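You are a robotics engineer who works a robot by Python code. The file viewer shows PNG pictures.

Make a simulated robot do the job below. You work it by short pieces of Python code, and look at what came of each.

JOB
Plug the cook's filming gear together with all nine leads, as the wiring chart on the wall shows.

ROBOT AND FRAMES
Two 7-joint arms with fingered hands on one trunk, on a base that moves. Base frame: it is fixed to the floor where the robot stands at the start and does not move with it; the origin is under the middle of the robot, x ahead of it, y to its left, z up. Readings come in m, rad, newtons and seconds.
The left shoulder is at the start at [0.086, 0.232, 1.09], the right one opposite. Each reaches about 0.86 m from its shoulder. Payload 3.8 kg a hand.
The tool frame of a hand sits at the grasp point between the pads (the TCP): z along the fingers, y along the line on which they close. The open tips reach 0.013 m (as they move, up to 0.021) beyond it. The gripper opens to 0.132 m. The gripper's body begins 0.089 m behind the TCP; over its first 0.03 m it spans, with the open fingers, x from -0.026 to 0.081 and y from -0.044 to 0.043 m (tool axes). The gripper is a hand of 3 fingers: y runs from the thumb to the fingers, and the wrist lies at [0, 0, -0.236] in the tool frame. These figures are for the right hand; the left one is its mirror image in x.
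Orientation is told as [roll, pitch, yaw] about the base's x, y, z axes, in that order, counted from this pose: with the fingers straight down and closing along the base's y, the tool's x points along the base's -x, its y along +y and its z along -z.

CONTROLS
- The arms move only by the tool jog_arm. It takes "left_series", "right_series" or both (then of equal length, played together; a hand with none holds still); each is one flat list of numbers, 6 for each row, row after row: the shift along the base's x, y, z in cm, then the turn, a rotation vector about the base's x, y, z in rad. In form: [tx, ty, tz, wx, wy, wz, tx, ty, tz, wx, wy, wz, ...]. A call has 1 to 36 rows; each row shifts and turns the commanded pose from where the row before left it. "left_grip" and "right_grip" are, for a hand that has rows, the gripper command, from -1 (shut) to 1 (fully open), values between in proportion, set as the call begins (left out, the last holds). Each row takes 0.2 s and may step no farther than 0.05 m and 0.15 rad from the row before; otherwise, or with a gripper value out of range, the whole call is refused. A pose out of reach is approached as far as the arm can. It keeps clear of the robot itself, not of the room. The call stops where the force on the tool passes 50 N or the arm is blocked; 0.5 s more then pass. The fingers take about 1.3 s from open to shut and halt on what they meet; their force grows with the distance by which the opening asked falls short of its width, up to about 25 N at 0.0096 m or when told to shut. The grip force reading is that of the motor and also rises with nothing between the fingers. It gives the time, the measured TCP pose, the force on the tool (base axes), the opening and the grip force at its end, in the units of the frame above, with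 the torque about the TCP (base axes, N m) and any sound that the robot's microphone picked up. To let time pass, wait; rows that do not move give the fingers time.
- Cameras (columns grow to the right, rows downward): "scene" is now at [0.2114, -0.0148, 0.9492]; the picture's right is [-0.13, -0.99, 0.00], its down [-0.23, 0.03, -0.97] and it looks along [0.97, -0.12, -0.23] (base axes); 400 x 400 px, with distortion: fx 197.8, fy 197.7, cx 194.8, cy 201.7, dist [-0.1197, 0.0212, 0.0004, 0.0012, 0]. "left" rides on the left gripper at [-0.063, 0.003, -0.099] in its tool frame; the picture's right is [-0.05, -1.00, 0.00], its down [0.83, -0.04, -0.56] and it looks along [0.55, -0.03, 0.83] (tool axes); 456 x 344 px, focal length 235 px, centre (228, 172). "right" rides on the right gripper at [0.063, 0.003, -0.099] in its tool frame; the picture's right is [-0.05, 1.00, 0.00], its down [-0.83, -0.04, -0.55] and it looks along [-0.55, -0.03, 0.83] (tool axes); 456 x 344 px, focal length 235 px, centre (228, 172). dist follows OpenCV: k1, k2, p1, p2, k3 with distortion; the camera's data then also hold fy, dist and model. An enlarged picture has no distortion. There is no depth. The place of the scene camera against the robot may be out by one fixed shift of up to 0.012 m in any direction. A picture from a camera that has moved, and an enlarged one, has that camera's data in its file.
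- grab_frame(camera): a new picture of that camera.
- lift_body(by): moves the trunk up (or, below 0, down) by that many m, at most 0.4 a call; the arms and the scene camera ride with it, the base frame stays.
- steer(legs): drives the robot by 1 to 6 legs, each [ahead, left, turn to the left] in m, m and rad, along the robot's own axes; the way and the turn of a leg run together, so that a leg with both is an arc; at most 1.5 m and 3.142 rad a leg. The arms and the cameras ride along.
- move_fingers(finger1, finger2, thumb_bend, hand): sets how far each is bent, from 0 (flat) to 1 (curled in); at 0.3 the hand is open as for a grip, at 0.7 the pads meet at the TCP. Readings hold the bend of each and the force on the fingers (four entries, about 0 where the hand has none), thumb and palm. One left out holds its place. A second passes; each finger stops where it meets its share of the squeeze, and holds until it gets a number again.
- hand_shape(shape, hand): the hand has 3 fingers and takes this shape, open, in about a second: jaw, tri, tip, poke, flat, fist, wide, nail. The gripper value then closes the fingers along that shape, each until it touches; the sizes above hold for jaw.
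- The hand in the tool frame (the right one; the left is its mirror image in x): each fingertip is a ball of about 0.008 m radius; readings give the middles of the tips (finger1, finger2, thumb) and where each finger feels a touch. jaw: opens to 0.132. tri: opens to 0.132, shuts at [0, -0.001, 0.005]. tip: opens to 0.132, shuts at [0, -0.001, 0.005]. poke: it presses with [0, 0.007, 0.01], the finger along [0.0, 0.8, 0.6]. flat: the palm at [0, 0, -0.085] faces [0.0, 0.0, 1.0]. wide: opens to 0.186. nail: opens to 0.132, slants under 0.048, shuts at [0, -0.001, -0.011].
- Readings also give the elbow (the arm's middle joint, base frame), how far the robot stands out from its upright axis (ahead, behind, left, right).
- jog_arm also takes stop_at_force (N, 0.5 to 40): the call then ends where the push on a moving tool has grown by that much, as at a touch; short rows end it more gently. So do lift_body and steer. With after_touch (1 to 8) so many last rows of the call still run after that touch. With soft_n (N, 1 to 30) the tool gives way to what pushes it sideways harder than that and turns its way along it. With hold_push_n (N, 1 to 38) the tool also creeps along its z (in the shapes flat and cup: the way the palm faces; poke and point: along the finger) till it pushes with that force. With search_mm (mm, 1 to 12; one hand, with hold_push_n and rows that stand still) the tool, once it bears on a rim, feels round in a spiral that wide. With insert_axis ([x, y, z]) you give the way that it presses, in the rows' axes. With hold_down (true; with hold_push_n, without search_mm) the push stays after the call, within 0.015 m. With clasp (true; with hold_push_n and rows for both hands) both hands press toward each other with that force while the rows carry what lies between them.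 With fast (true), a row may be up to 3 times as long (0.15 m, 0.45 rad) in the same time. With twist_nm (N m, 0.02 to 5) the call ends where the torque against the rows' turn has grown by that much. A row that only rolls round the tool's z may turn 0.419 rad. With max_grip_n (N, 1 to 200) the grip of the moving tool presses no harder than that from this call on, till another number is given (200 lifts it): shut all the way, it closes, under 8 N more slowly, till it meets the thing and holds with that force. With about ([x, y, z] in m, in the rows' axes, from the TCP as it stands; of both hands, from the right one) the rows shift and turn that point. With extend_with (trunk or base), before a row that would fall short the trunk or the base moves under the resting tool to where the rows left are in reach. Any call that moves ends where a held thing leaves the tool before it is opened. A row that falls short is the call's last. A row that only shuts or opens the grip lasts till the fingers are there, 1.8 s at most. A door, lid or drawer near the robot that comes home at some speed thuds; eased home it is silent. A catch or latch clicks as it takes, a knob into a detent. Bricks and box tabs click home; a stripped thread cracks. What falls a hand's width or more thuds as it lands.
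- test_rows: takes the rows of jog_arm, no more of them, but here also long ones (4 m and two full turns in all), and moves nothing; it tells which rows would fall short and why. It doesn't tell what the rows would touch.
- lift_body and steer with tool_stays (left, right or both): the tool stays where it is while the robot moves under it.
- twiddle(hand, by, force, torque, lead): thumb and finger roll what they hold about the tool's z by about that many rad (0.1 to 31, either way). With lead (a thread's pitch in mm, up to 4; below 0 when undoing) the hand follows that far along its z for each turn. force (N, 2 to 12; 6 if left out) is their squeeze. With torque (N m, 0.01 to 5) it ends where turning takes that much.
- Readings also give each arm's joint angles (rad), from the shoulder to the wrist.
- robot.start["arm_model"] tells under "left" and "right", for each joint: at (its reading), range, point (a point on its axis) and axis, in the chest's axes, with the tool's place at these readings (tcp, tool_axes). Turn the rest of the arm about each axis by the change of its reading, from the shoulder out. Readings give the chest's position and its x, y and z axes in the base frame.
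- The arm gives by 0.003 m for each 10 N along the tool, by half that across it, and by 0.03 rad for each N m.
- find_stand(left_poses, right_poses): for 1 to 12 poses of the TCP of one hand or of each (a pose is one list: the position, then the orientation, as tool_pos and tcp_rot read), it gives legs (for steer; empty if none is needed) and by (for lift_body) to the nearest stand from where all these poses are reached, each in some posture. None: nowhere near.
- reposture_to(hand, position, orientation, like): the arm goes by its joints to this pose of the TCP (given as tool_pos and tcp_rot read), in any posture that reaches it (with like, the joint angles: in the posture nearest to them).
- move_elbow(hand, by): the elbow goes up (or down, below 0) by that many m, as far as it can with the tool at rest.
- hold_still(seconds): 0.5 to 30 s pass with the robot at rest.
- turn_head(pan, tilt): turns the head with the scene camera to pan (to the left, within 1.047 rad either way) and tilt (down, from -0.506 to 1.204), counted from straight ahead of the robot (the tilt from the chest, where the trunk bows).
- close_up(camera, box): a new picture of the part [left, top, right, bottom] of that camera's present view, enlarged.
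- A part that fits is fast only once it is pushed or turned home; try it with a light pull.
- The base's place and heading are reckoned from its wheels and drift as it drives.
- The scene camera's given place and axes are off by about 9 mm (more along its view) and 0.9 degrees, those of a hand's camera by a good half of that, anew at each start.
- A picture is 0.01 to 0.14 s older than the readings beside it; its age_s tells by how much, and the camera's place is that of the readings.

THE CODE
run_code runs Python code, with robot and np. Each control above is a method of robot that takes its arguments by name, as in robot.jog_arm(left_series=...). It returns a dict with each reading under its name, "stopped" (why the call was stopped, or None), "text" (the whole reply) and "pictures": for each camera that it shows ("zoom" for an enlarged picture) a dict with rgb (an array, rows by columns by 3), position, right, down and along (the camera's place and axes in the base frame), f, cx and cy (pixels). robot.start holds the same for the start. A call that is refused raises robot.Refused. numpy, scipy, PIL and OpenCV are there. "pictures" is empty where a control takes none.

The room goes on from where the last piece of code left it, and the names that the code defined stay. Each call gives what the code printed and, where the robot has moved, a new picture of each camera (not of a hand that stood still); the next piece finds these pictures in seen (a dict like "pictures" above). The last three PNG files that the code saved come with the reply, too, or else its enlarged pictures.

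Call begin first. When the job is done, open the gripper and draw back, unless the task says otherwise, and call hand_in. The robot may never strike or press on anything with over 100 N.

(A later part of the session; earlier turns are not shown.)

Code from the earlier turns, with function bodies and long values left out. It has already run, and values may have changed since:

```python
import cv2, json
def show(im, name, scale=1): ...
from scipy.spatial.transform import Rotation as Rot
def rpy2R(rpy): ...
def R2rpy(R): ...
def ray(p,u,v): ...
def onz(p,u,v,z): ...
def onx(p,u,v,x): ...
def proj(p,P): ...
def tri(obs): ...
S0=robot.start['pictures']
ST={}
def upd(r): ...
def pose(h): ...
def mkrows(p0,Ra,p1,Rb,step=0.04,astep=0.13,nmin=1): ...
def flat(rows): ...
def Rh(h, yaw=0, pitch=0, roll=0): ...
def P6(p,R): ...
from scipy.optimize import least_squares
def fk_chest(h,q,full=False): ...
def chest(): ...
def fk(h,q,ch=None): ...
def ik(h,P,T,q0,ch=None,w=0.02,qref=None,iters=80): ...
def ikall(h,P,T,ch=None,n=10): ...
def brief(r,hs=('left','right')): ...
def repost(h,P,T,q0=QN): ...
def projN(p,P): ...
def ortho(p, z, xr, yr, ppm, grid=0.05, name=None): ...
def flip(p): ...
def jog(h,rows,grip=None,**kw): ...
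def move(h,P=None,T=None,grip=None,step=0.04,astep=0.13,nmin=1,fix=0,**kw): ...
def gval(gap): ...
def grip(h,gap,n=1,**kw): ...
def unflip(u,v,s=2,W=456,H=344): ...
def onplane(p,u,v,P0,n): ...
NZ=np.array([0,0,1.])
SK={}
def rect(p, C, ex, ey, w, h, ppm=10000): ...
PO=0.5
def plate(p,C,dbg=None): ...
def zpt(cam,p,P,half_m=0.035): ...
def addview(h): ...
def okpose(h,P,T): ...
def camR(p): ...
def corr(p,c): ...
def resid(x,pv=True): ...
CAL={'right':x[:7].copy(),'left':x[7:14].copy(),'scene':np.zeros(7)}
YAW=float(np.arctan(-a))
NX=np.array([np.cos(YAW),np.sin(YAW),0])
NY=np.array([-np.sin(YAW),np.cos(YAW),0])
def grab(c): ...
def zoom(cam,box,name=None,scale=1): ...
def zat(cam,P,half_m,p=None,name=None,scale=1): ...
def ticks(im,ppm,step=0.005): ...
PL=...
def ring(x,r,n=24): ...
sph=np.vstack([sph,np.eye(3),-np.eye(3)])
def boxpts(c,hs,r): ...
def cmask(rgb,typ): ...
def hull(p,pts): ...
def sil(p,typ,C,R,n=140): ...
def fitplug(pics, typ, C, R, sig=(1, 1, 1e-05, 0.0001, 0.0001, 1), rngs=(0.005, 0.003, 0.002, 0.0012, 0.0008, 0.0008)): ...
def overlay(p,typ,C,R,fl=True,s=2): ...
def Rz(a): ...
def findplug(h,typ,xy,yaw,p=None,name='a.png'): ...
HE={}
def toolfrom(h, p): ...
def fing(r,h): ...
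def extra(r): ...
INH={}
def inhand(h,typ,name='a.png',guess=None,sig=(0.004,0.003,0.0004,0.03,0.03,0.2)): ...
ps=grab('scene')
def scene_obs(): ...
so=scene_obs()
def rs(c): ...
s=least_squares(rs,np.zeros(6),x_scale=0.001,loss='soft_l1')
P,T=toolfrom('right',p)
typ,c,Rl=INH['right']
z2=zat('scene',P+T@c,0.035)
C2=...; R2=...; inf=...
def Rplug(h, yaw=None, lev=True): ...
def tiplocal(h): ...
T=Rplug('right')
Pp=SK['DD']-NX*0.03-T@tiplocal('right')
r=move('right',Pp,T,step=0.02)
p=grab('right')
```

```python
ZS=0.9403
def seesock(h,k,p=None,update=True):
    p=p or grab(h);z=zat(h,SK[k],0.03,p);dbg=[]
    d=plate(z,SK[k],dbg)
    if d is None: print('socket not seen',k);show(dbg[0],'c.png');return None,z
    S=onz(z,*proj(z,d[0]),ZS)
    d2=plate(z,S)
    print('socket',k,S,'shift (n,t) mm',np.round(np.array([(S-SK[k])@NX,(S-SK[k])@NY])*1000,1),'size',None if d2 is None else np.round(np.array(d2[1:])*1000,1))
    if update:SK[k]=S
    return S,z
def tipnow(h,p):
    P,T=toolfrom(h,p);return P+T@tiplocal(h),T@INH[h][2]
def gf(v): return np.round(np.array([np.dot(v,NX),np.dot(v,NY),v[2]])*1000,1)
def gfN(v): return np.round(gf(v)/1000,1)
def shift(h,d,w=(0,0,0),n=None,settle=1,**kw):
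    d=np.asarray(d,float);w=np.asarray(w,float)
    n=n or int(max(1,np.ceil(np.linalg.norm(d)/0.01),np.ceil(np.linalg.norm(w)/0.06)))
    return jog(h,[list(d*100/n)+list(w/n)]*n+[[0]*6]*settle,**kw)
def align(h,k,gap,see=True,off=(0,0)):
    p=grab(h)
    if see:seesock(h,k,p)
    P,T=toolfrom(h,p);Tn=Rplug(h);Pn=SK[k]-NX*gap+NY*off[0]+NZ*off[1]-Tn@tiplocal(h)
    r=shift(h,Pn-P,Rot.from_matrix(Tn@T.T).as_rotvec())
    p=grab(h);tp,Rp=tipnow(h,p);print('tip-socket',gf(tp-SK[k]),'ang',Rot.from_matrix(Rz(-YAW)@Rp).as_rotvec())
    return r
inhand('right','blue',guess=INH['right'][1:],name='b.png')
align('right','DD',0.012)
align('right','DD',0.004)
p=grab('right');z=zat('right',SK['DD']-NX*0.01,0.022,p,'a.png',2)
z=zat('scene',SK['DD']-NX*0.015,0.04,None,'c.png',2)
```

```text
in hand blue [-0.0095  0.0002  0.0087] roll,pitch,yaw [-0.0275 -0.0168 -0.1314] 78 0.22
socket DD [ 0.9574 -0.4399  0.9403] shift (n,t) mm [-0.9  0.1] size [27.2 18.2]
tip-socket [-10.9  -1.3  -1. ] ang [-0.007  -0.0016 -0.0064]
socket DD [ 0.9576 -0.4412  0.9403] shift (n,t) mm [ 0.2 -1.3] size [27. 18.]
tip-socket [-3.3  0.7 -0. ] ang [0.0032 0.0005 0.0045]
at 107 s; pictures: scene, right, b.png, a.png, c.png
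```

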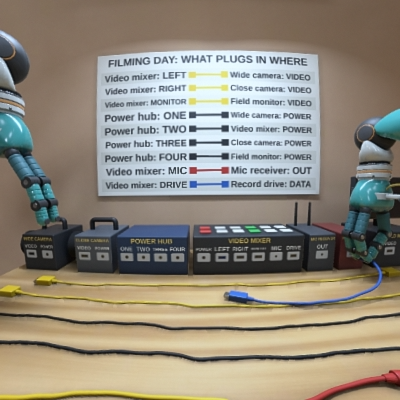

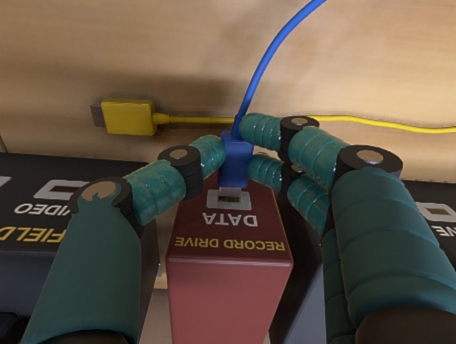

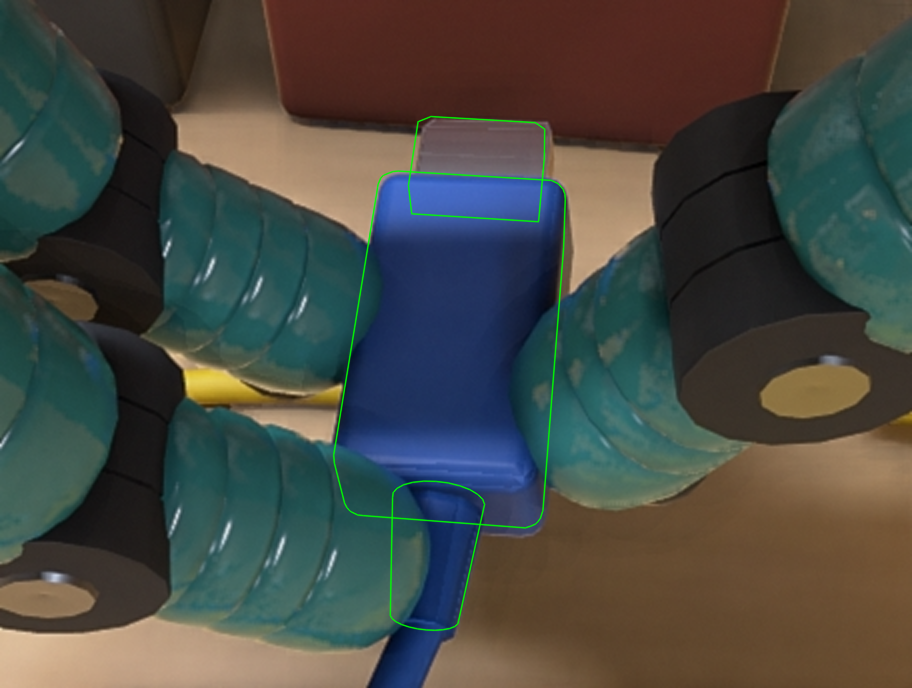

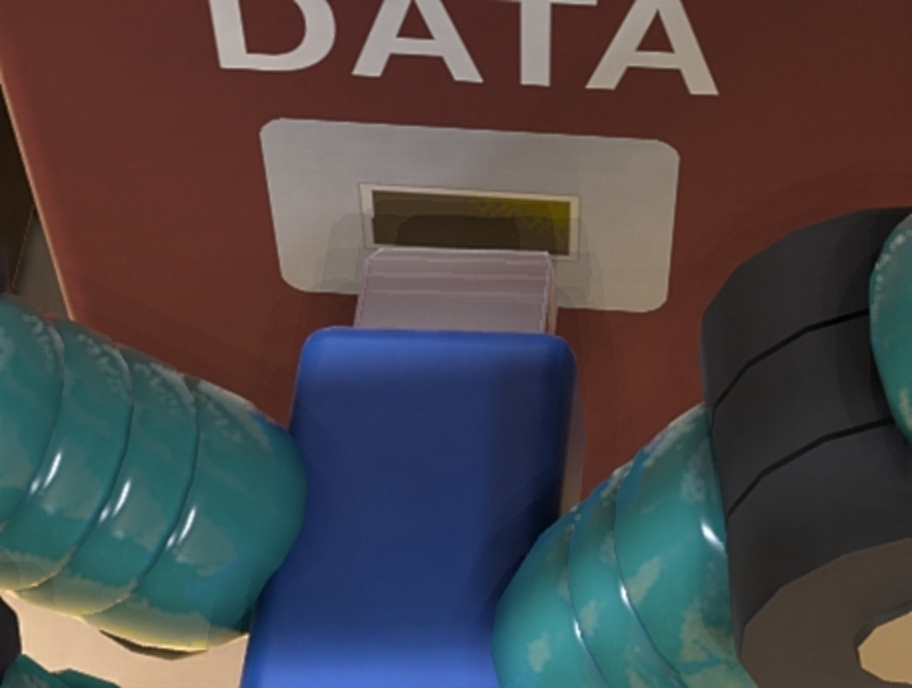

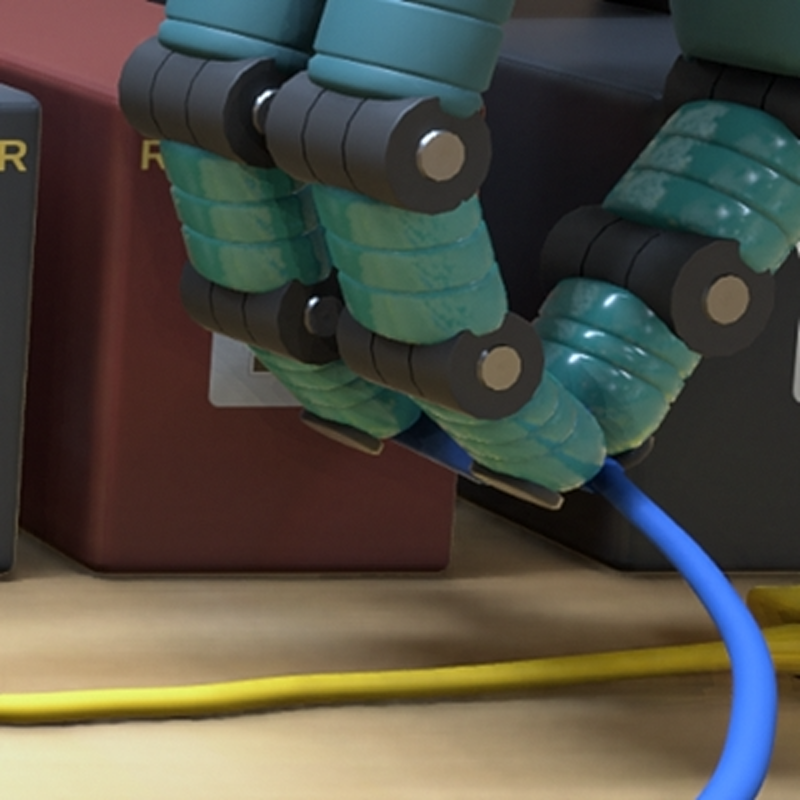

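```python
def fingermask(h,p):
    P,T=toolfrom(h,p) ;m=np.zeros(p['rgb'].shape[:2],np.uint8)
    for i,t in enumerate(ST[h+'_fingertips']):
        t=np.array(t);dr=np.array([0,0.75,-0.66]) if i<2 else np.array([0,-0.55,-0.83])
        pts=np.vstack([t+sph*0.0082,t+dr*0.02+sph*(0.010 if i<2 else 0.012)])
        cv2.fillConvexPoly(m,np.round(hull(p,pts@T.T+P)[0]).astype(np.int32),1)
    return m
def sil2(p,typ,C,R,n=150):
    d=PL[typ];out=[]
    hs={k:hull(p,d[k]@R.T+C) for k in('body','rel','tip')}
    pxm=p['f']/((C-p['position'])@p['along'])
    for k,others,nn in(('body',['rel','tip'],n),('rel',['body'],n//3),('tip',['body'],n//2)):
        uv,_,idx=hs[k];loc=d[k][idx];e=np.roll(uv,-1,0)-uv;L=np.linalg.norm(e,axis=1);cs=np.r_[0,np.cumsum(L)];cen=uv.mean(0)
        for s in (np.arange(nn)+0.5)*cs[-1]/nn:
            j=np.searchsorted(cs,s)-1;t=(s-cs[j])/L[j];q=uv[j]+t*e[j];nr=np.array([e[j][1],-e[j][0]])/L[j]
            if nr@(q-cen)<0:nr=-nr
            X=loc[j]*(1-t)+loc[(j+1)%len(loc)]*t
            if k=='rel' and X[0]<-0.0243:continue
            if any(cv2.pointPolygonTest(hs[o][0].astype(np.float32),(float(q[0]),float(q[1])),True)>-0.0008*pxm for o in others):continue
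            out.append((X,q,nr))
    return out,pxm
DBG={}
def fitedge(p,typ,C,R,sig,fm=None,rngs=(0.0016,0.0012,0.001,0.0008),C0=None,Rr0=None):
    C0=np.array(C if C0 is None else C0,float);Rr0=(R if Rr0 is None else Rr0).copy()
    par=np.r_[Rr0.T@(C-C0),Rot.from_matrix(Rr0.T@R).as_rotvec()]
    a=cv2.GaussianBlur(p['rgb'].astype(np.float32),(0,0),0.8);lg=np.log(a+12)
    ft=np.stack([lg.mean(2)*0.6,(lg[...,0]-lg[...,1])*1.5,(lg[...,1]-lg[...,2])*1.5],-1).astype(np.float32)
    teal=cmask(p['rgb'],typ)[1].astype(np.uint8)
    bad=(cv2.morphologyEx(teal,cv2.MORPH_OPEN,np.ones((3,3),np.uint8))|(fm if fm is not None else 0)).astype(np.float32)
    def PO_(par):return C0+Rr0@par[:3],Rr0@Rot.from_rotvec(par[3:]).as_matrix()
    for rg in rngs:
        C,R=PO_(par);S,pxm=sil2(p,typ,C,R);ts=np.arange(-rg*pxm-2,rg*pxm+3,0.5);Xs=[];Qs=[];Ns=[]
        for X,q,nr in S:
            pts=(q+ts[:,None]*nr).astype(np.float32)
            if pts.min()<2 or pts[:,0].max()>a.shape[1]-3 or pts[:,1].max()>a.shape[0]-3:continue
            if cv2.remap(bad,pts[None,:,0],pts[None,:,1],cv2.INTER_LINEAR).max()>0.5:continue
            tg=np.array([-nr[1],nr[0]],np.float32)
            val=np.mean([cv2.remap(ft,(pts+k*tg)[None,:,0],(pts+k*tg)[None,:,1],cv2.INTER_LINEAR)[0] for k in(-2,0,2)],0)
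            g=np.linalg.norm(val[4:]-val[:-4],axis=1);tt=ts[2:-2]
            pk=[i for i in range(1,len(g)-1) if g[i]>=g[i-1] and g[i]>g[i+1] and g[i]>max(0.055,0.25*g.max())]
            if not pk:continue
            i=pk[-1];t=tt[i]+0.25*(g[i-1]-g[i+1])/(g[i-1]-2*g[i]+g[i+1]-1e-9)
            Xs.append(X);Qs.append(q+t*nr);Ns.append(nr)
        Xs,Qs,Ns=map(np.array,(Xs,Qs,Ns))
        def rs(par):
            C,R=PO_(par);u,v=projN(p,Xs@R.T+C);o=((np.stack([u,v],1)-PO-Qs)*Ns).sum(1)/pxm/(rg/4)
            return np.r_[o/(1+o**2/2)**0.25/2.5,par/np.array(sig)]
        s=least_squares(rs,par,x_scale=[1e-3]*3+[0.03]*3);par=s.x
    C,R=PO_(par);e=rs(par)[:-6]*2.5*rg/4;DBG['Q']=Qs
    return C,R,dict(n=len(e),rms=round(float(np.sqrt(np.mean(e**2)))*1000,2),sd=np.sqrt(np.diag(np.linalg.inv(s.jac.T@s.jac))))
def overlay2(p,typ,C,R,s=2):
    im=overlay(p,typ,C,R,False,s)
    for q in DBG['Q']:cv2.circle(im,(int((q[0]+0.5)*s),int((q[1]+0.5)*s)),2,(255,0,255),-1)
    return np.ascontiguousarray(im[::-1,::-1])
def R00(h): s=-1 if h=='right' else 1;return np.array([[s,0,0],[0,-s,0],[0,0,-1.]]).T
def inhand(h,typ,name='a.png',guess=None,off=0.003,sz=0.0006,coarse=True):
    p=grab(h);P,T=toolfrom(h,p);s=-1 if h=='right' else 1
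    c0=np.array([s*off,0,0.0138-PL[typ]['H']/2]);Rl0=R00(h)
    c,Rl=guess if guess is not None else (c0,Rl0)
    z=zat(h,P+T@c,0.028,p);C,R=P+T@c,T@Rl
    if coarse:C,R,inf=fitplug([z],typ,C,R,sig=(0.004,0.003,0.0004,0.03,0.03,0.2),rngs=(0.004,0.003,0.002,0.0012))
    C,R,inf=fitedge(z,typ,C,R,(0.01,0.005,sz,1e-3 if PL[typ]['rd'] else 0.15,0.05,0.3),fingermask(h,z),C0=P+T@c0,Rr0=T@Rl0)
    INH[h]=(typ,T.T@(C-P),T.T@R)
    print('in hand',typ,INH[h][1],'roll,pitch,yaw',Rot.from_matrix(Rl0.T@INH[h][2]).as_rotvec(),inf)
    if name:show(overlay2(z,typ,C,R),name)
shift('right',-NX*0.05)
inhand('right','blue',guess=INH['right'][1:])
inhand('right','blue',guess=INH['right'][1:],coarse=False,sz=0.003,name='b.png')
```

```text
in hand blue [-0.0085  0.0001  0.0082] roll,pitch,yaw [-0.1107 -0.04   -0.1522] {'n': 94, 'rms': 0.1, 'sd': array([0.0003, 0.0001, 0.0005, 0.0313, 0.0159, 0.0053])}
in hand blue [-0.0083  0.0001  0.0079] roll,pitch,yaw [-0.1072 -0.0326 -0.1514] {'n': 94, 'rms': 0.11, 'sd': array([0.0005, 0.0001, 0.001 , 0.0326, 0.0216, 0.0056])}
at 108 s; pictures: scene, right, a.png, b.png
```

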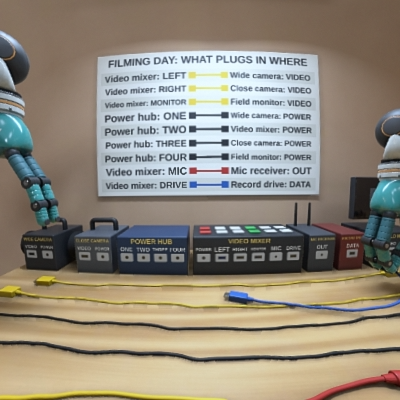

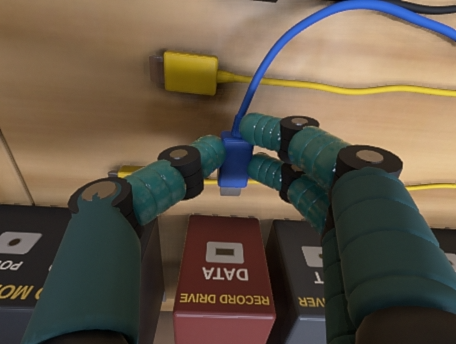

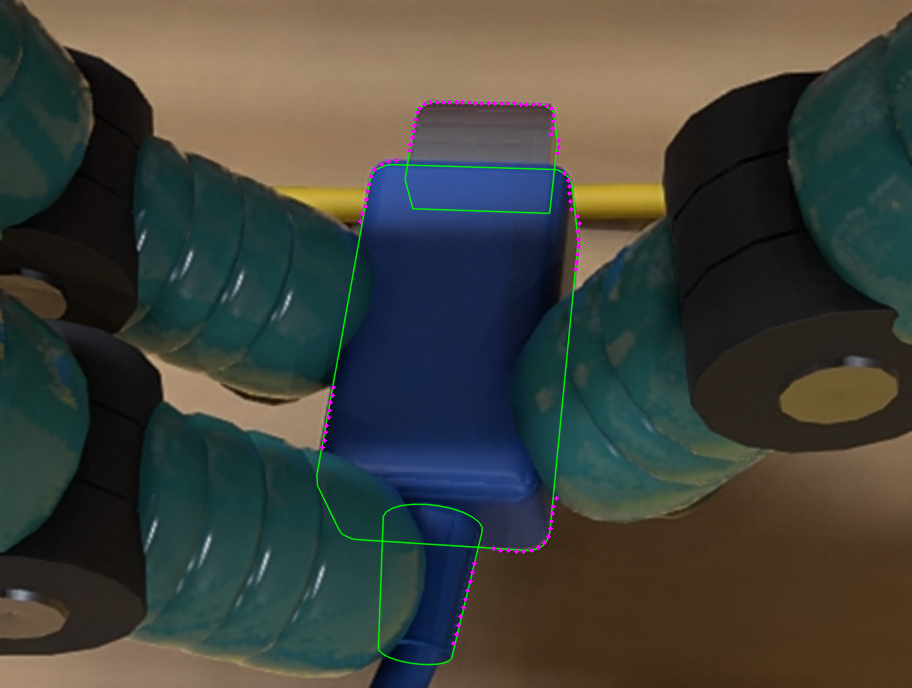

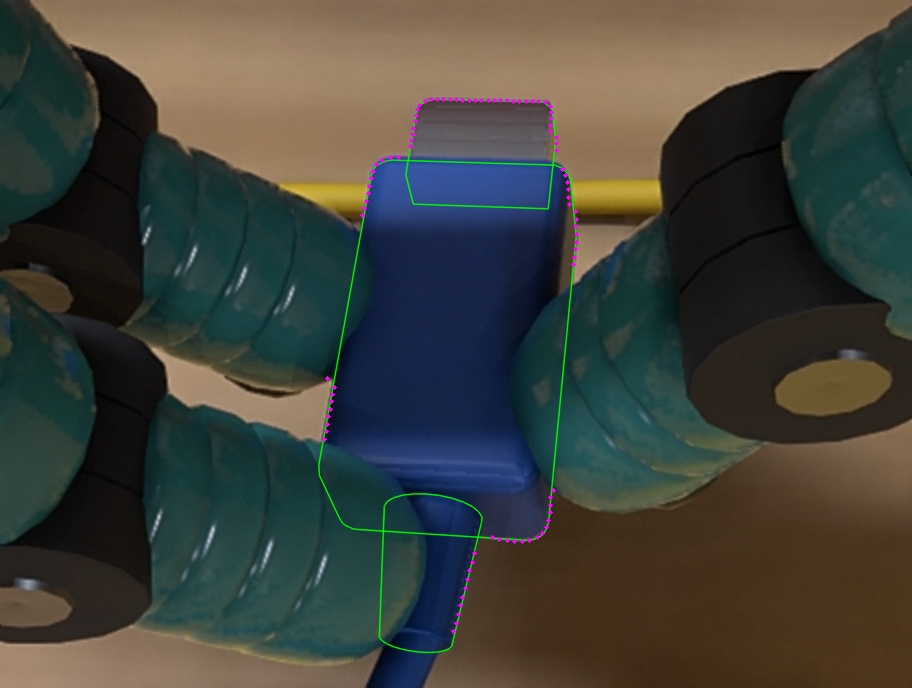

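```python
align('right','DD',0.02,see=False)
align('right','DD',0.010)
align('right','DD',0.003)
def push(h,k,dist,F,stepmm=1.0):
    n=int(np.ceil(dist*1000/stepmm));r=jog(h,[list(NX*stepmm/10)+[0,0,0]]*n,stop_at_force=F)
    p=grab(h);tp,Rp=tipnow(h,p);print('push: tip-socket',gf(tp-SK[k]),'F',gfN(r[h+'_force']),'M',r[h+'_moment'],'ff',r[h+'_finger forces']);extra(r);return r
z=zat('right',SK['DD']-NX*0.01,0.022,None,'a.png',2)
r=push('right','DD',0.008,5)
z=zat('right',SK['DD']-NX*0.01,0.022,None,'b.png',2)
```

```text
tip-socket [-17.9   0.5  -1.2] ang [ 0.0033 -0.0003 -0.0022]
socket DD [ 0.9576 -0.4412  0.9403] shift (n,t) mm [-0.  0.] size [26.8 17.8]
tip-socket [-10.1  -0.8   0.1] ang [ 0.0025  0.0002 -0.0012]
socket DD [ 0.9586 -0.4419  0.9403] shift (n,t) mm [ 0.9 -0.7] size [26.8 18. ]
tip-socket [-3.7  1.3  0.4] ang [-0.0054 -0.0009  0.005 ]
push: tip-socket [ 1.5  0.9 -1.8] F [-4.1 -0.1 -0.9] M [-0.02, 0.06, 0.01] ff [12.6, 12.0, 0.0, 0.0, 21.9, 0.1]
at 113 s; pictures: scene, right, a.png, b.png
```

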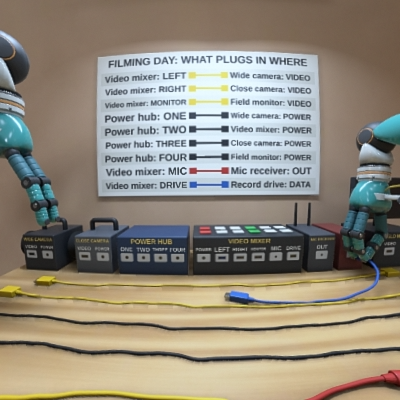

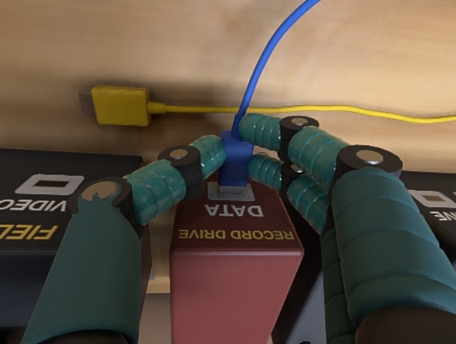

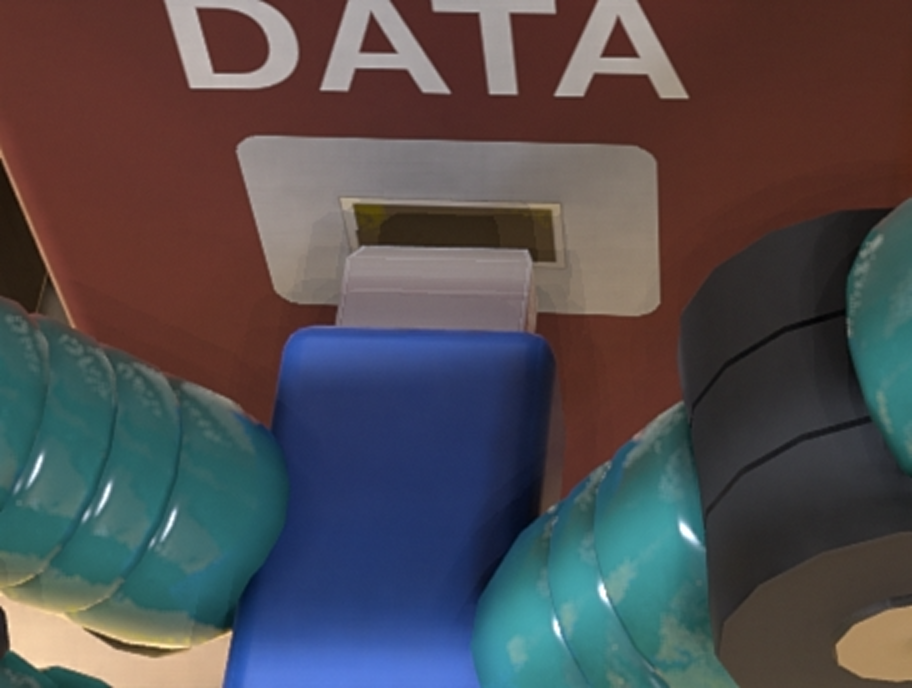

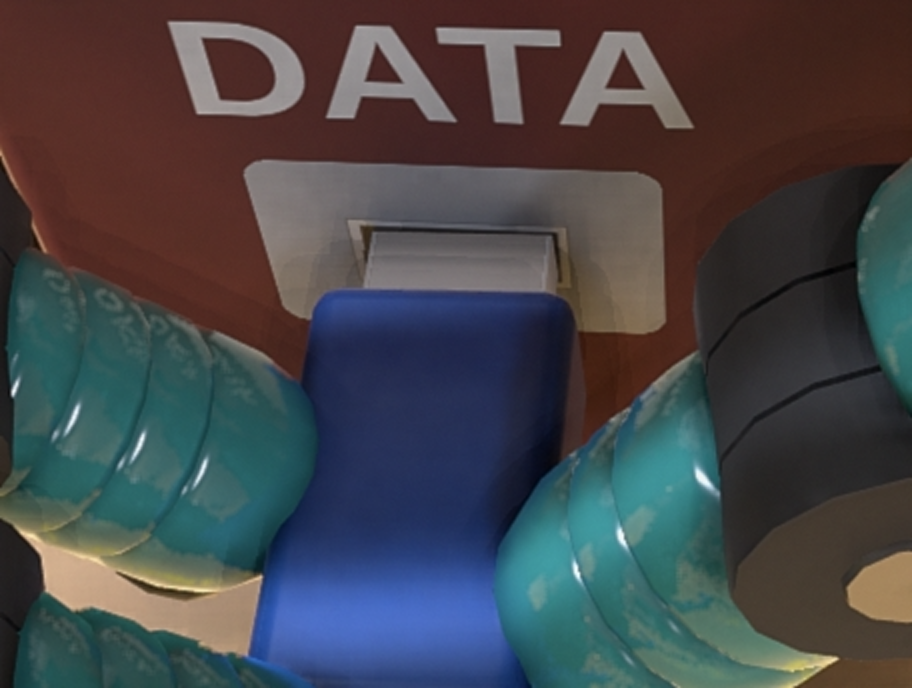

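```python
r=push('right','DD',0.010,10)
z=zat('right',SK['DD']-NX*0.01,0.022,None,'b.png',2)
print(r['text'][-600:])
```

```text
push: tip-socket [ 9.4  0.9 -1.7] F [-11.7  -0.6  -0.9] M [0.03, 0.08, 0.03] ff [15.5, 11.9, 0.0, 0.0, 22.3, 0.0]
 >> heard: snap
[0.0002, -0.0124, 0.0029]]
right_touch: [[0.0092, 0.0096, 0.0051], [-0.0118, 0.0106, 0.0045], [-0.0007, -0.006, 0.0037]]
right_joint angles: [1.541, 0.941, -1.319, 0.791, 1.766, -1.553, -1.559]
right_elbow: [0.6557, -0.5091, 1.1961]
right joints allow a turn about the tool's z of: [4.538, -1.396]
trunk travel left (down, up): [-0.474, 0.007]
robot x, y, heading: [0.316, -0.1337, 0.07]
stands out: [0.652, 0.28, 0.532, 0.464]
chest position: [0.3032, -0.133, 1.1781]
chest axes: [[0.9854, 0.0701, -0.1551], [-0.071, 0.9975, 0.0], [0.1547, 0.011, 0.9879]]
head pan, tilt: [-0.002, 0.101]
heard: snap
at 115 s; pictures: scene, right, b.png
```

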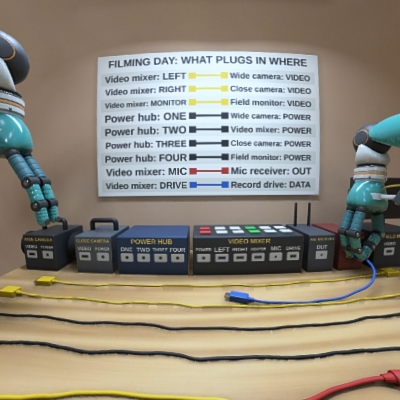

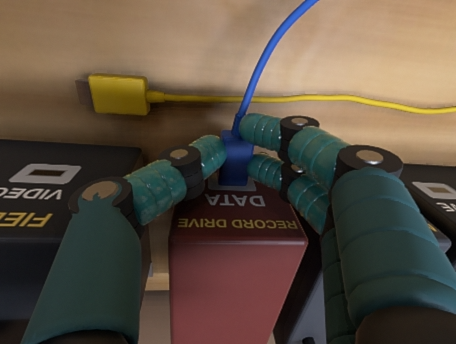

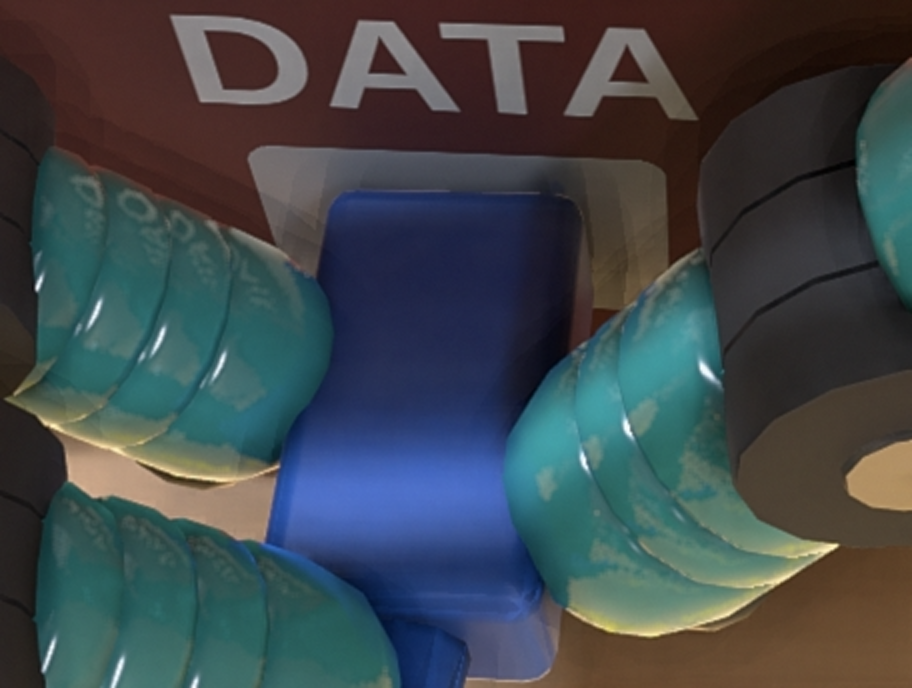

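```python
r=shift('right',-NX*0.001);fing(r,'right')
r=grip('right',0.027,n=2);fing(r,'right');extra(r)
r=shift('right',-NX*0.004+NZ*0.02);fing(r,'right')
r=shift('right',-NX*0.03+NZ*0.04);fing(r,'right')
r=move('right',[0.83,-0.33,1.05],Rh('right',YAW,0.1),grip=gval(0.06))
ps=grab('scene');zat('scene',SK['DD']-NX*0.02,0.05,ps,'a.png',2)
ortho(ps,0.903,[0.6,1.0],[-0.65,0.4],1200,name='b.png')
```

```text
gap 0.0112 gf 24.9 ff [15.3, 12.0, 0.0, 0.0, 22.4, 0.0] tips [[0.012, 0.0117, 0.0039], [-0.0117, 0.0149, 0.0055], [0.0002, -0.0124, 0.0029]] F [-11.2, -0.5, 0.5]
 gap 0.0273 gf 0.0 ff [0.0, 0.0, 0.0, 0.0, 0.0, 0.0] tips [[0.0121, 0.0222, 0.0048], [-0.0114, 0.0218, 0.0042], [-0.0002, -0.0231, 0.0039]] F [-0.2, -0.2, -0.3]
 gap 0.0272 gf 0.0 ff [0.1, 0.1, 0.1, 0.1, 0.0, 0.0] tips [[0.0121, 0.0222, 0.0048], [-0.0114, 0.0218, 0.0042], [-0.0002, -0.0231, 0.0039]] F [0.1, -0.1, 0.4]
 gap 0.0272 gf 0.0 ff [0.0, 0.0, 0.0, 0.0, 0.0, 0.0] tips [[0.0121, 0.0222, 0.0048], [-0.0114, 0.0218, 0.0042], [-0.0002, -0.0231, 0.0039]] F [0.6, -0.1, -0.2]
at 121 s; pictures: scene, right, a.png, b.png
```

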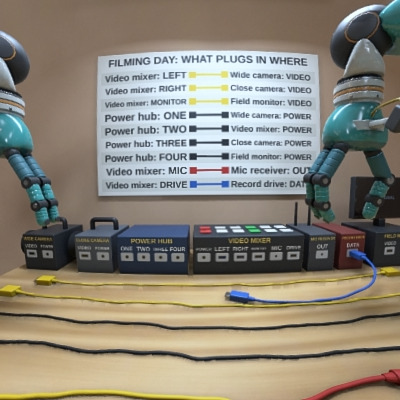

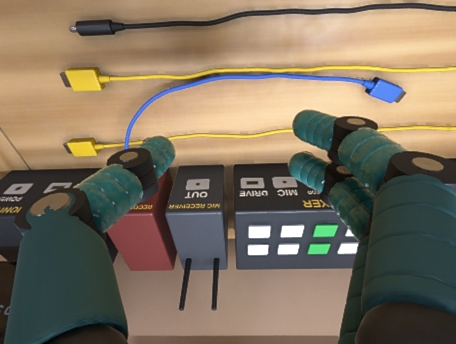

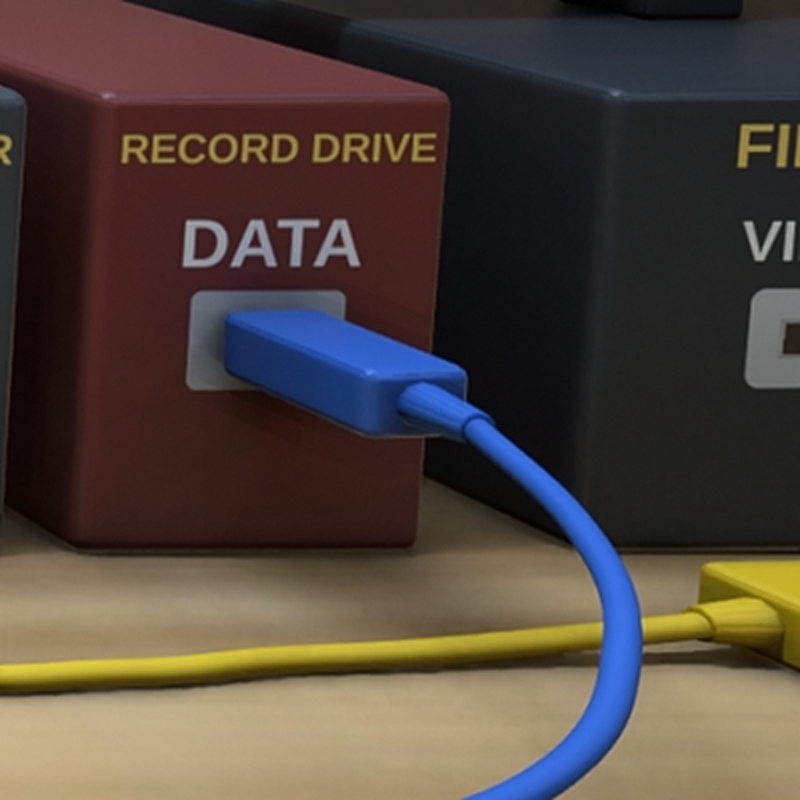

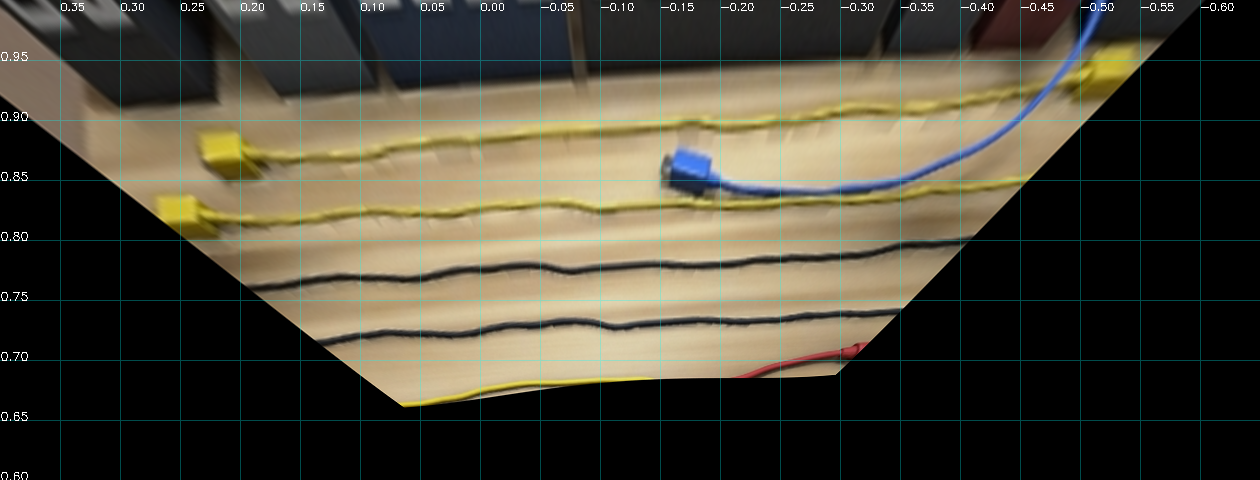

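```python
def hover(h,typ,xy,yaw,z=0.97,gap=None,name='a.png'):
    gap=gap or PL[typ]['W']+0.018
    r=move(h,[xy[0],xy[1],z],Rh(h,yaw,0),grip=gval(gap))
    print('q',np.round(r[h+'_joint angles'],2))
    return findplug(h,typ,xy,yaw,name=name)
r=move('right',[0.83,-0.2,1.03],Rh('right',YAW+1.25,0),grip=gval(0.035))
C,yw=hover('right','blue',[0.853,-0.168],YAW+1.25)
```

```text
q [ 1.68  0.66 -1.31  1.31  1.64 -1.55 -1.82]
plug blue [ 0.8487 -0.1746  0.9055] yaw 1.272 score 0.98 136 0.11
at 124 s; pictures: scene, right, a.png
```

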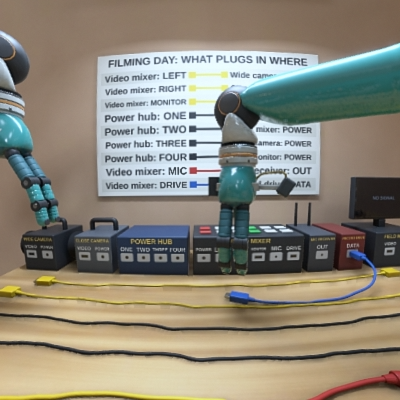

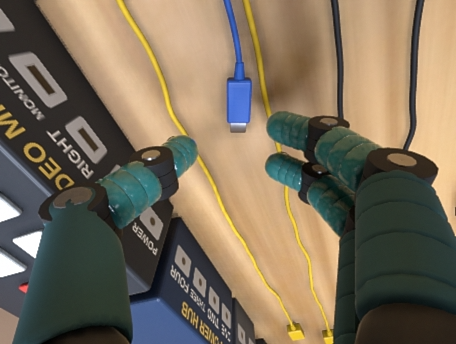

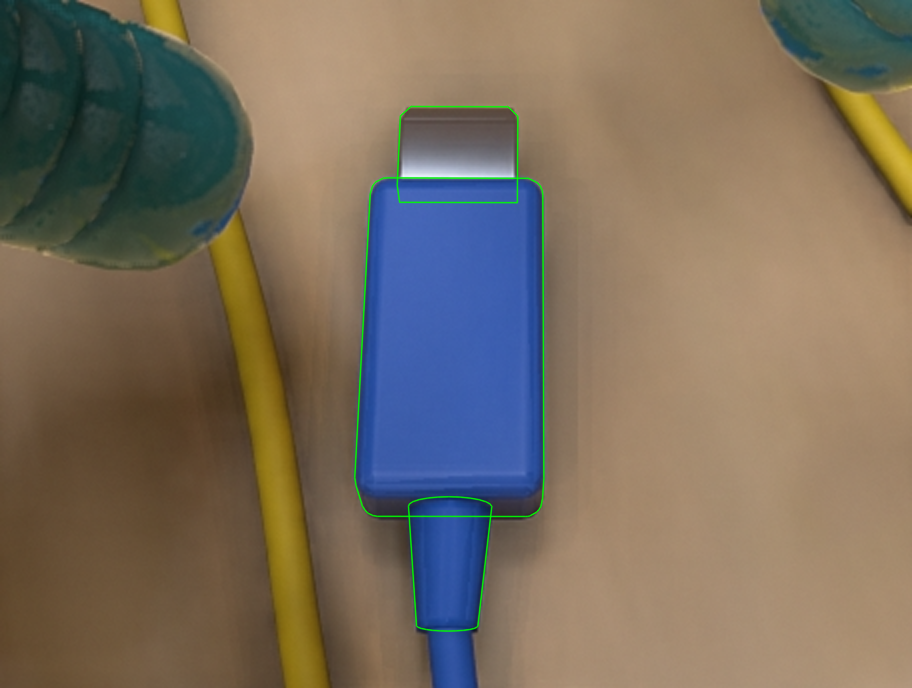

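```python
def touchdown(h,F=2.5,dist=0.016):
    r=jog(h,[[0,0,-0.2,0,0,0]]*int(dist/0.002),stop_at_force=F)
    print('touch z',r[h+'_tool_pos'][2],'F',r[h+'_force'],r[h+'_finger forces'],'stopped' if r['stopped'] else 'NO TOUCH');return r
r=move('right',[0.848,-0.122,0.94],Rh('right',YAW+np.pi/2,0),grip=gval(0.003))
r=move('right',[0.848,-0.122,0.924]);touchdown('right')
shift('right',[0,0,0.0006],settle=0)
r=shift('right',[-0.032,0,0],n=8);fing(r,'right')
r=shift('right',[0.004,0,0.03]);fing(r,'right')
C,yw=hover('right','blue',C,yw)
```

```text
touch z 0.9148 F [0.6, -0.6, -0.5] [0.0, 0.0, 0.0, 0.0, 0.3, 0.1] stopped
 gap 0.0033 gf 0.1 ff [0.1, 0.0, 0.0, 0.1, 0.0, 0.0] tips [[0.0127, 0.0086, 0.0049], [-0.0123, 0.009, 0.0051], [-0.0008, -0.0103, 0.0048]] F [0.1, 0.4, 0.0]
 gap 0.0033 gf 0.1 ff [0.0, 0.0, 0.0, 0.0, 0.0, 0.0] tips [[0.0127, 0.0086, 0.0049], [-0.0123, 0.009, 0.0051], [-0.0008, -0.0103, 0.0048]] F [-0.5, 0.2, 0.9]
q [ 1.66  0.69 -1.29  1.36  1.62 -1.56 -1.75]
plug blue [ 0.849  -0.173   0.9055] yaw 1.272 score 0.98 136 0.1
at 133 s; pictures: scene, right, a.png
```

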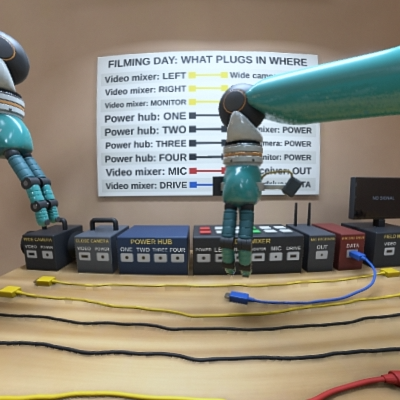

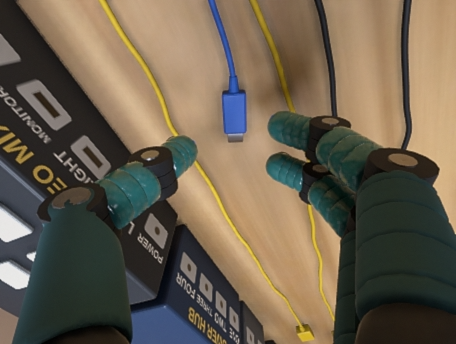

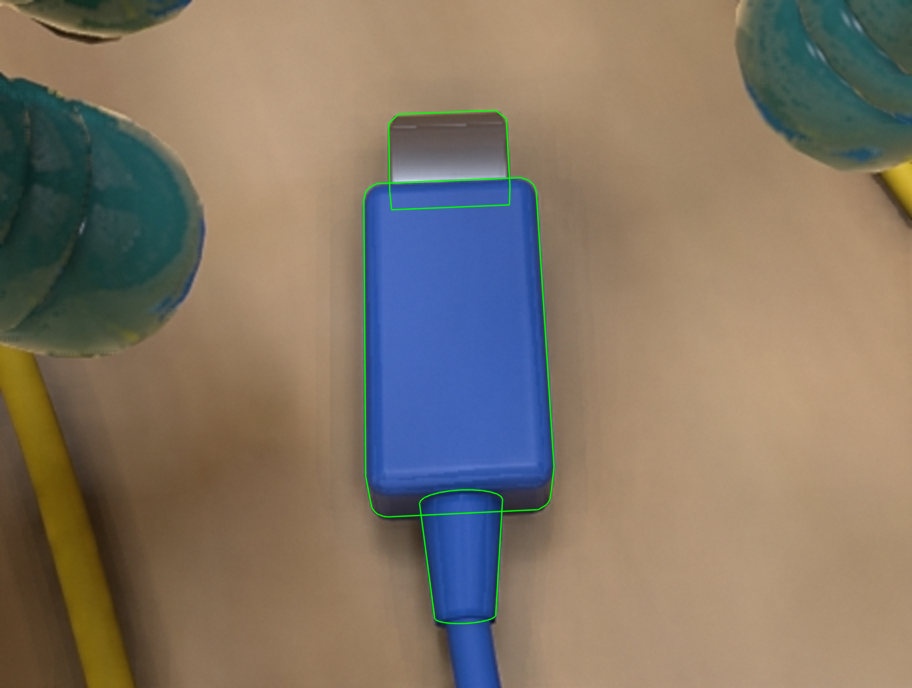

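```python
def pick(h,typ,C,yw,off=0.005,gap=None,lift=0.03,roll=0.0,name='a.png',maxg=None):
    gap=gap or PL[typ]['W']+0.009
    d=np.array([np.cos(yw),np.sin(yw),0]);G=C-d*off
    r=move(h,[G[0],G[1],0.932],Rh(h,yw,0,roll),grip=gval(gap),step=0.02)
    p=grab(h);C,yw=findplug(h,typ,C,yw,p,name=None);P,T=toolfrom(h,p)
    d=np.array([np.cos(yw),np.sin(yw),0]);G=C-d*off;G[2]=0.922
    r=shift(h,G-P,Rot.from_matrix(Rh(h,yw,0,roll)@T.T).as_rotvec())
    r=touchdown(h)
    if r[h+'_tool_pos'][2]>0.9162 or not r['stopped']: print('unexpected touch height');return False
    kw={} if maxg is None else dict(max_grip_n=maxg)
    r=grip(h,0,**kw);fing(r,h);extra(r)
    r=jog(h,[[0,0,0.5,0,0,0]]*int(lift/0.005));fing(r,h);extra(r)
    inhand(h,typ,name=name,off=off+0.002)
    return True
pick('right','blue',C,yw)
```

```text
plug blue [ 0.8478 -0.1734  0.9055] yaw 1.275 score 0.98 139 0.15
touch z 0.9149 F [-0.1, -0.2, -0.1] [0.0, 0.0, 0.1, 0.1, 0.4, 0.0] stopped
 gap 0.0142 gf 24.9 ff [9.6, 9.5, 0.0, 0.1, 19.2, 0.0] tips [[0.0116, 0.0144, 0.0048], [-0.0119, 0.0125, 0.005], [0.0001, -0.0154, 0.0031]] F [-0.1, -1.2, 0.3]
 gap 0.0142 gf 25.1 ff [11.6, 11.4, 0.0, 0.0, 22.8, 0.1] tips [[0.0116, 0.0144, 0.0048], [-0.0119, 0.0125, 0.005], [0.0004, -0.0145, 0.0024]] F [-0.2, -0.1, -0.2]
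in hand blue [-0.0054 -0.0013  0.0084] roll,pitch,yaw [-0.0465 -0.0154 -0.026 ] {'n': 104, 'rms': 0.09, 'sd': array([0.0003, 0.0001, 0.0005, 0.0312, 0.0158, 0.0045])}
at 140 s; pictures: scene, right, a.png
```

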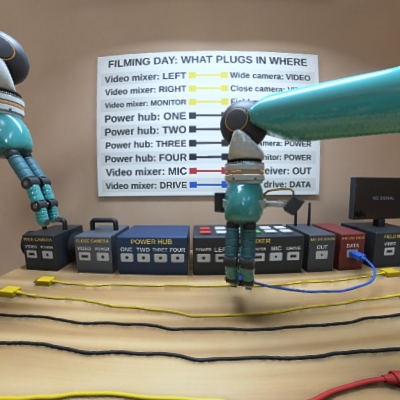

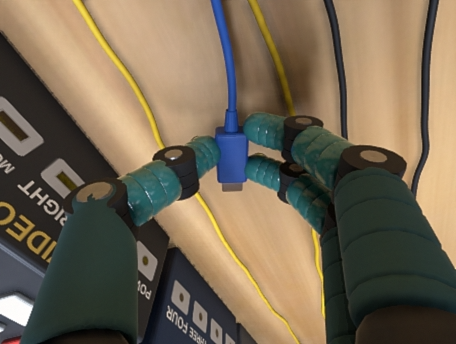

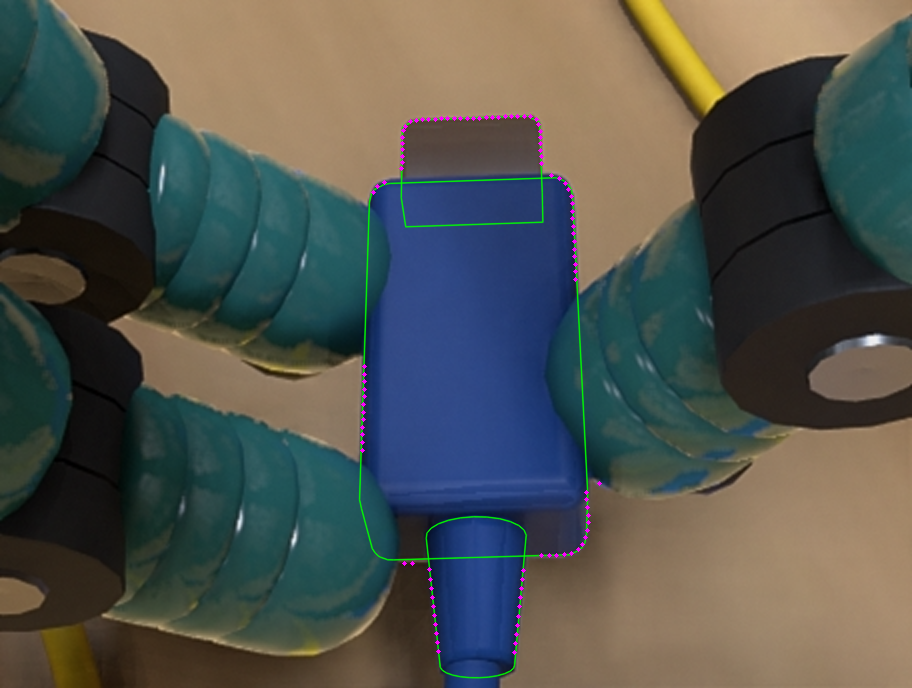

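```python
def carry(h,tip,yaw=None,step=0.02,astep=0.1,**kw):
    T=Rplug(h,yaw);r=move(h,np.asarray(tip)-T@tiplocal(h),T,step=step,astep=astep,**kw)
    print('carry',np.round(r[h+'_tool_pos'],3),'F',r[h+'_force'],'gap',r[h+'_finger_gap'],'q',np.round(r[h+'_joint angles'],2));extra(r);return r
def lineup(h,k,gap=0.009,off=(0,0),tol=0.0005,nmax=5,name='b.png'):
    for i in range(nmax):
        p=grab(h);S,z=seesock(h,k,p)
        if S is None:return False
        P,T=toolfrom(h,p);Tn=Rplug(h);tp=P+T@tiplocal(h);e=tp-(S-NX*gap+NY*off[0]+NZ*off[1]);w=Rot.from_matrix(Tn@T.T).as_rotvec()
        print('  err',gf(e),'ang',w)
        if abs(e@NY)<tol and abs(e[2])<tol*1.4 and abs(e@NX)<0.003 and np.linalg.norm(w)<0.015:break
        if np.linalg.norm(w)<0.012:shift(h,-e*(1 if i<2 else 0.7),settle=2)
        else:shift(h,S-NX*gap+NY*off[0]+NZ*off[1]-Tn@tiplocal(h)-P,w,settle=2)
    if name:zat(h,SK[k]-NX*0.012,0.024,None,name,2)
    return True
carry('right',[0.88,-0.29,0.95],YAW+0.3)
carry('right',SK['MD']-NX*0.045)
inhand('right','blue',guess=INH['right'][1:],coarse=False)
carry('right',SK['MD']-NX*0.02)
lineup('right','MD')
```

```text
carry [ 0.851 -0.299  0.958] F [0.2, -0.1, -0.9] gap 0.0142 q [ 1.53  0.99 -1.25  1.49  1.66 -1.54 -1.07]
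carry [ 0.877 -0.308  0.948] F [0.2, 0.1, 0.4] gap 0.0141 q [ 1.52  0.94 -1.25  1.36  1.64 -1.52 -0.85]
in hand blue [-0.0055 -0.0014  0.0085] roll,pitch,yaw [-0.043  -0.0154 -0.0255] {'n': 105, 'rms': 0.1, 'sd': array([0.0003, 0.0001, 0.0005, 0.0305, 0.0158, 0.0046])}
carry [ 0.899 -0.304  0.949] F [-0.4, -0.6, -0.1] gap 0.0141 q [ 1.55  0.88 -1.27  1.23  1.65 -1.51 -0.93]
socket MD [ 0.9484 -0.3024  0.9403] shift (n,t) mm [-0.9 -0.5] size [27.  18.2]
  err [-11.6   1.1  -0.6] ang [ 0.0005  0.0051 -0.0036]
socket MD [ 0.9486 -0.3026  0.9403] shift (n,t) mm [ 0.2 -0.2] size [26.8 18. ]
  err [ 0.7  1.  -0.5] ang [-0.0011  0.0076 -0.0039]
socket MD [ 0.9467 -0.3015  0.9403] shift (n,t) mm [-1.8  1.3] size [26.5 19. ]
  err [ 1.7 -0.  -0.1] ang [-0.0006  0.008  -0.0055]
at 145 s; pictures: scene, right, a.png, b.png
```

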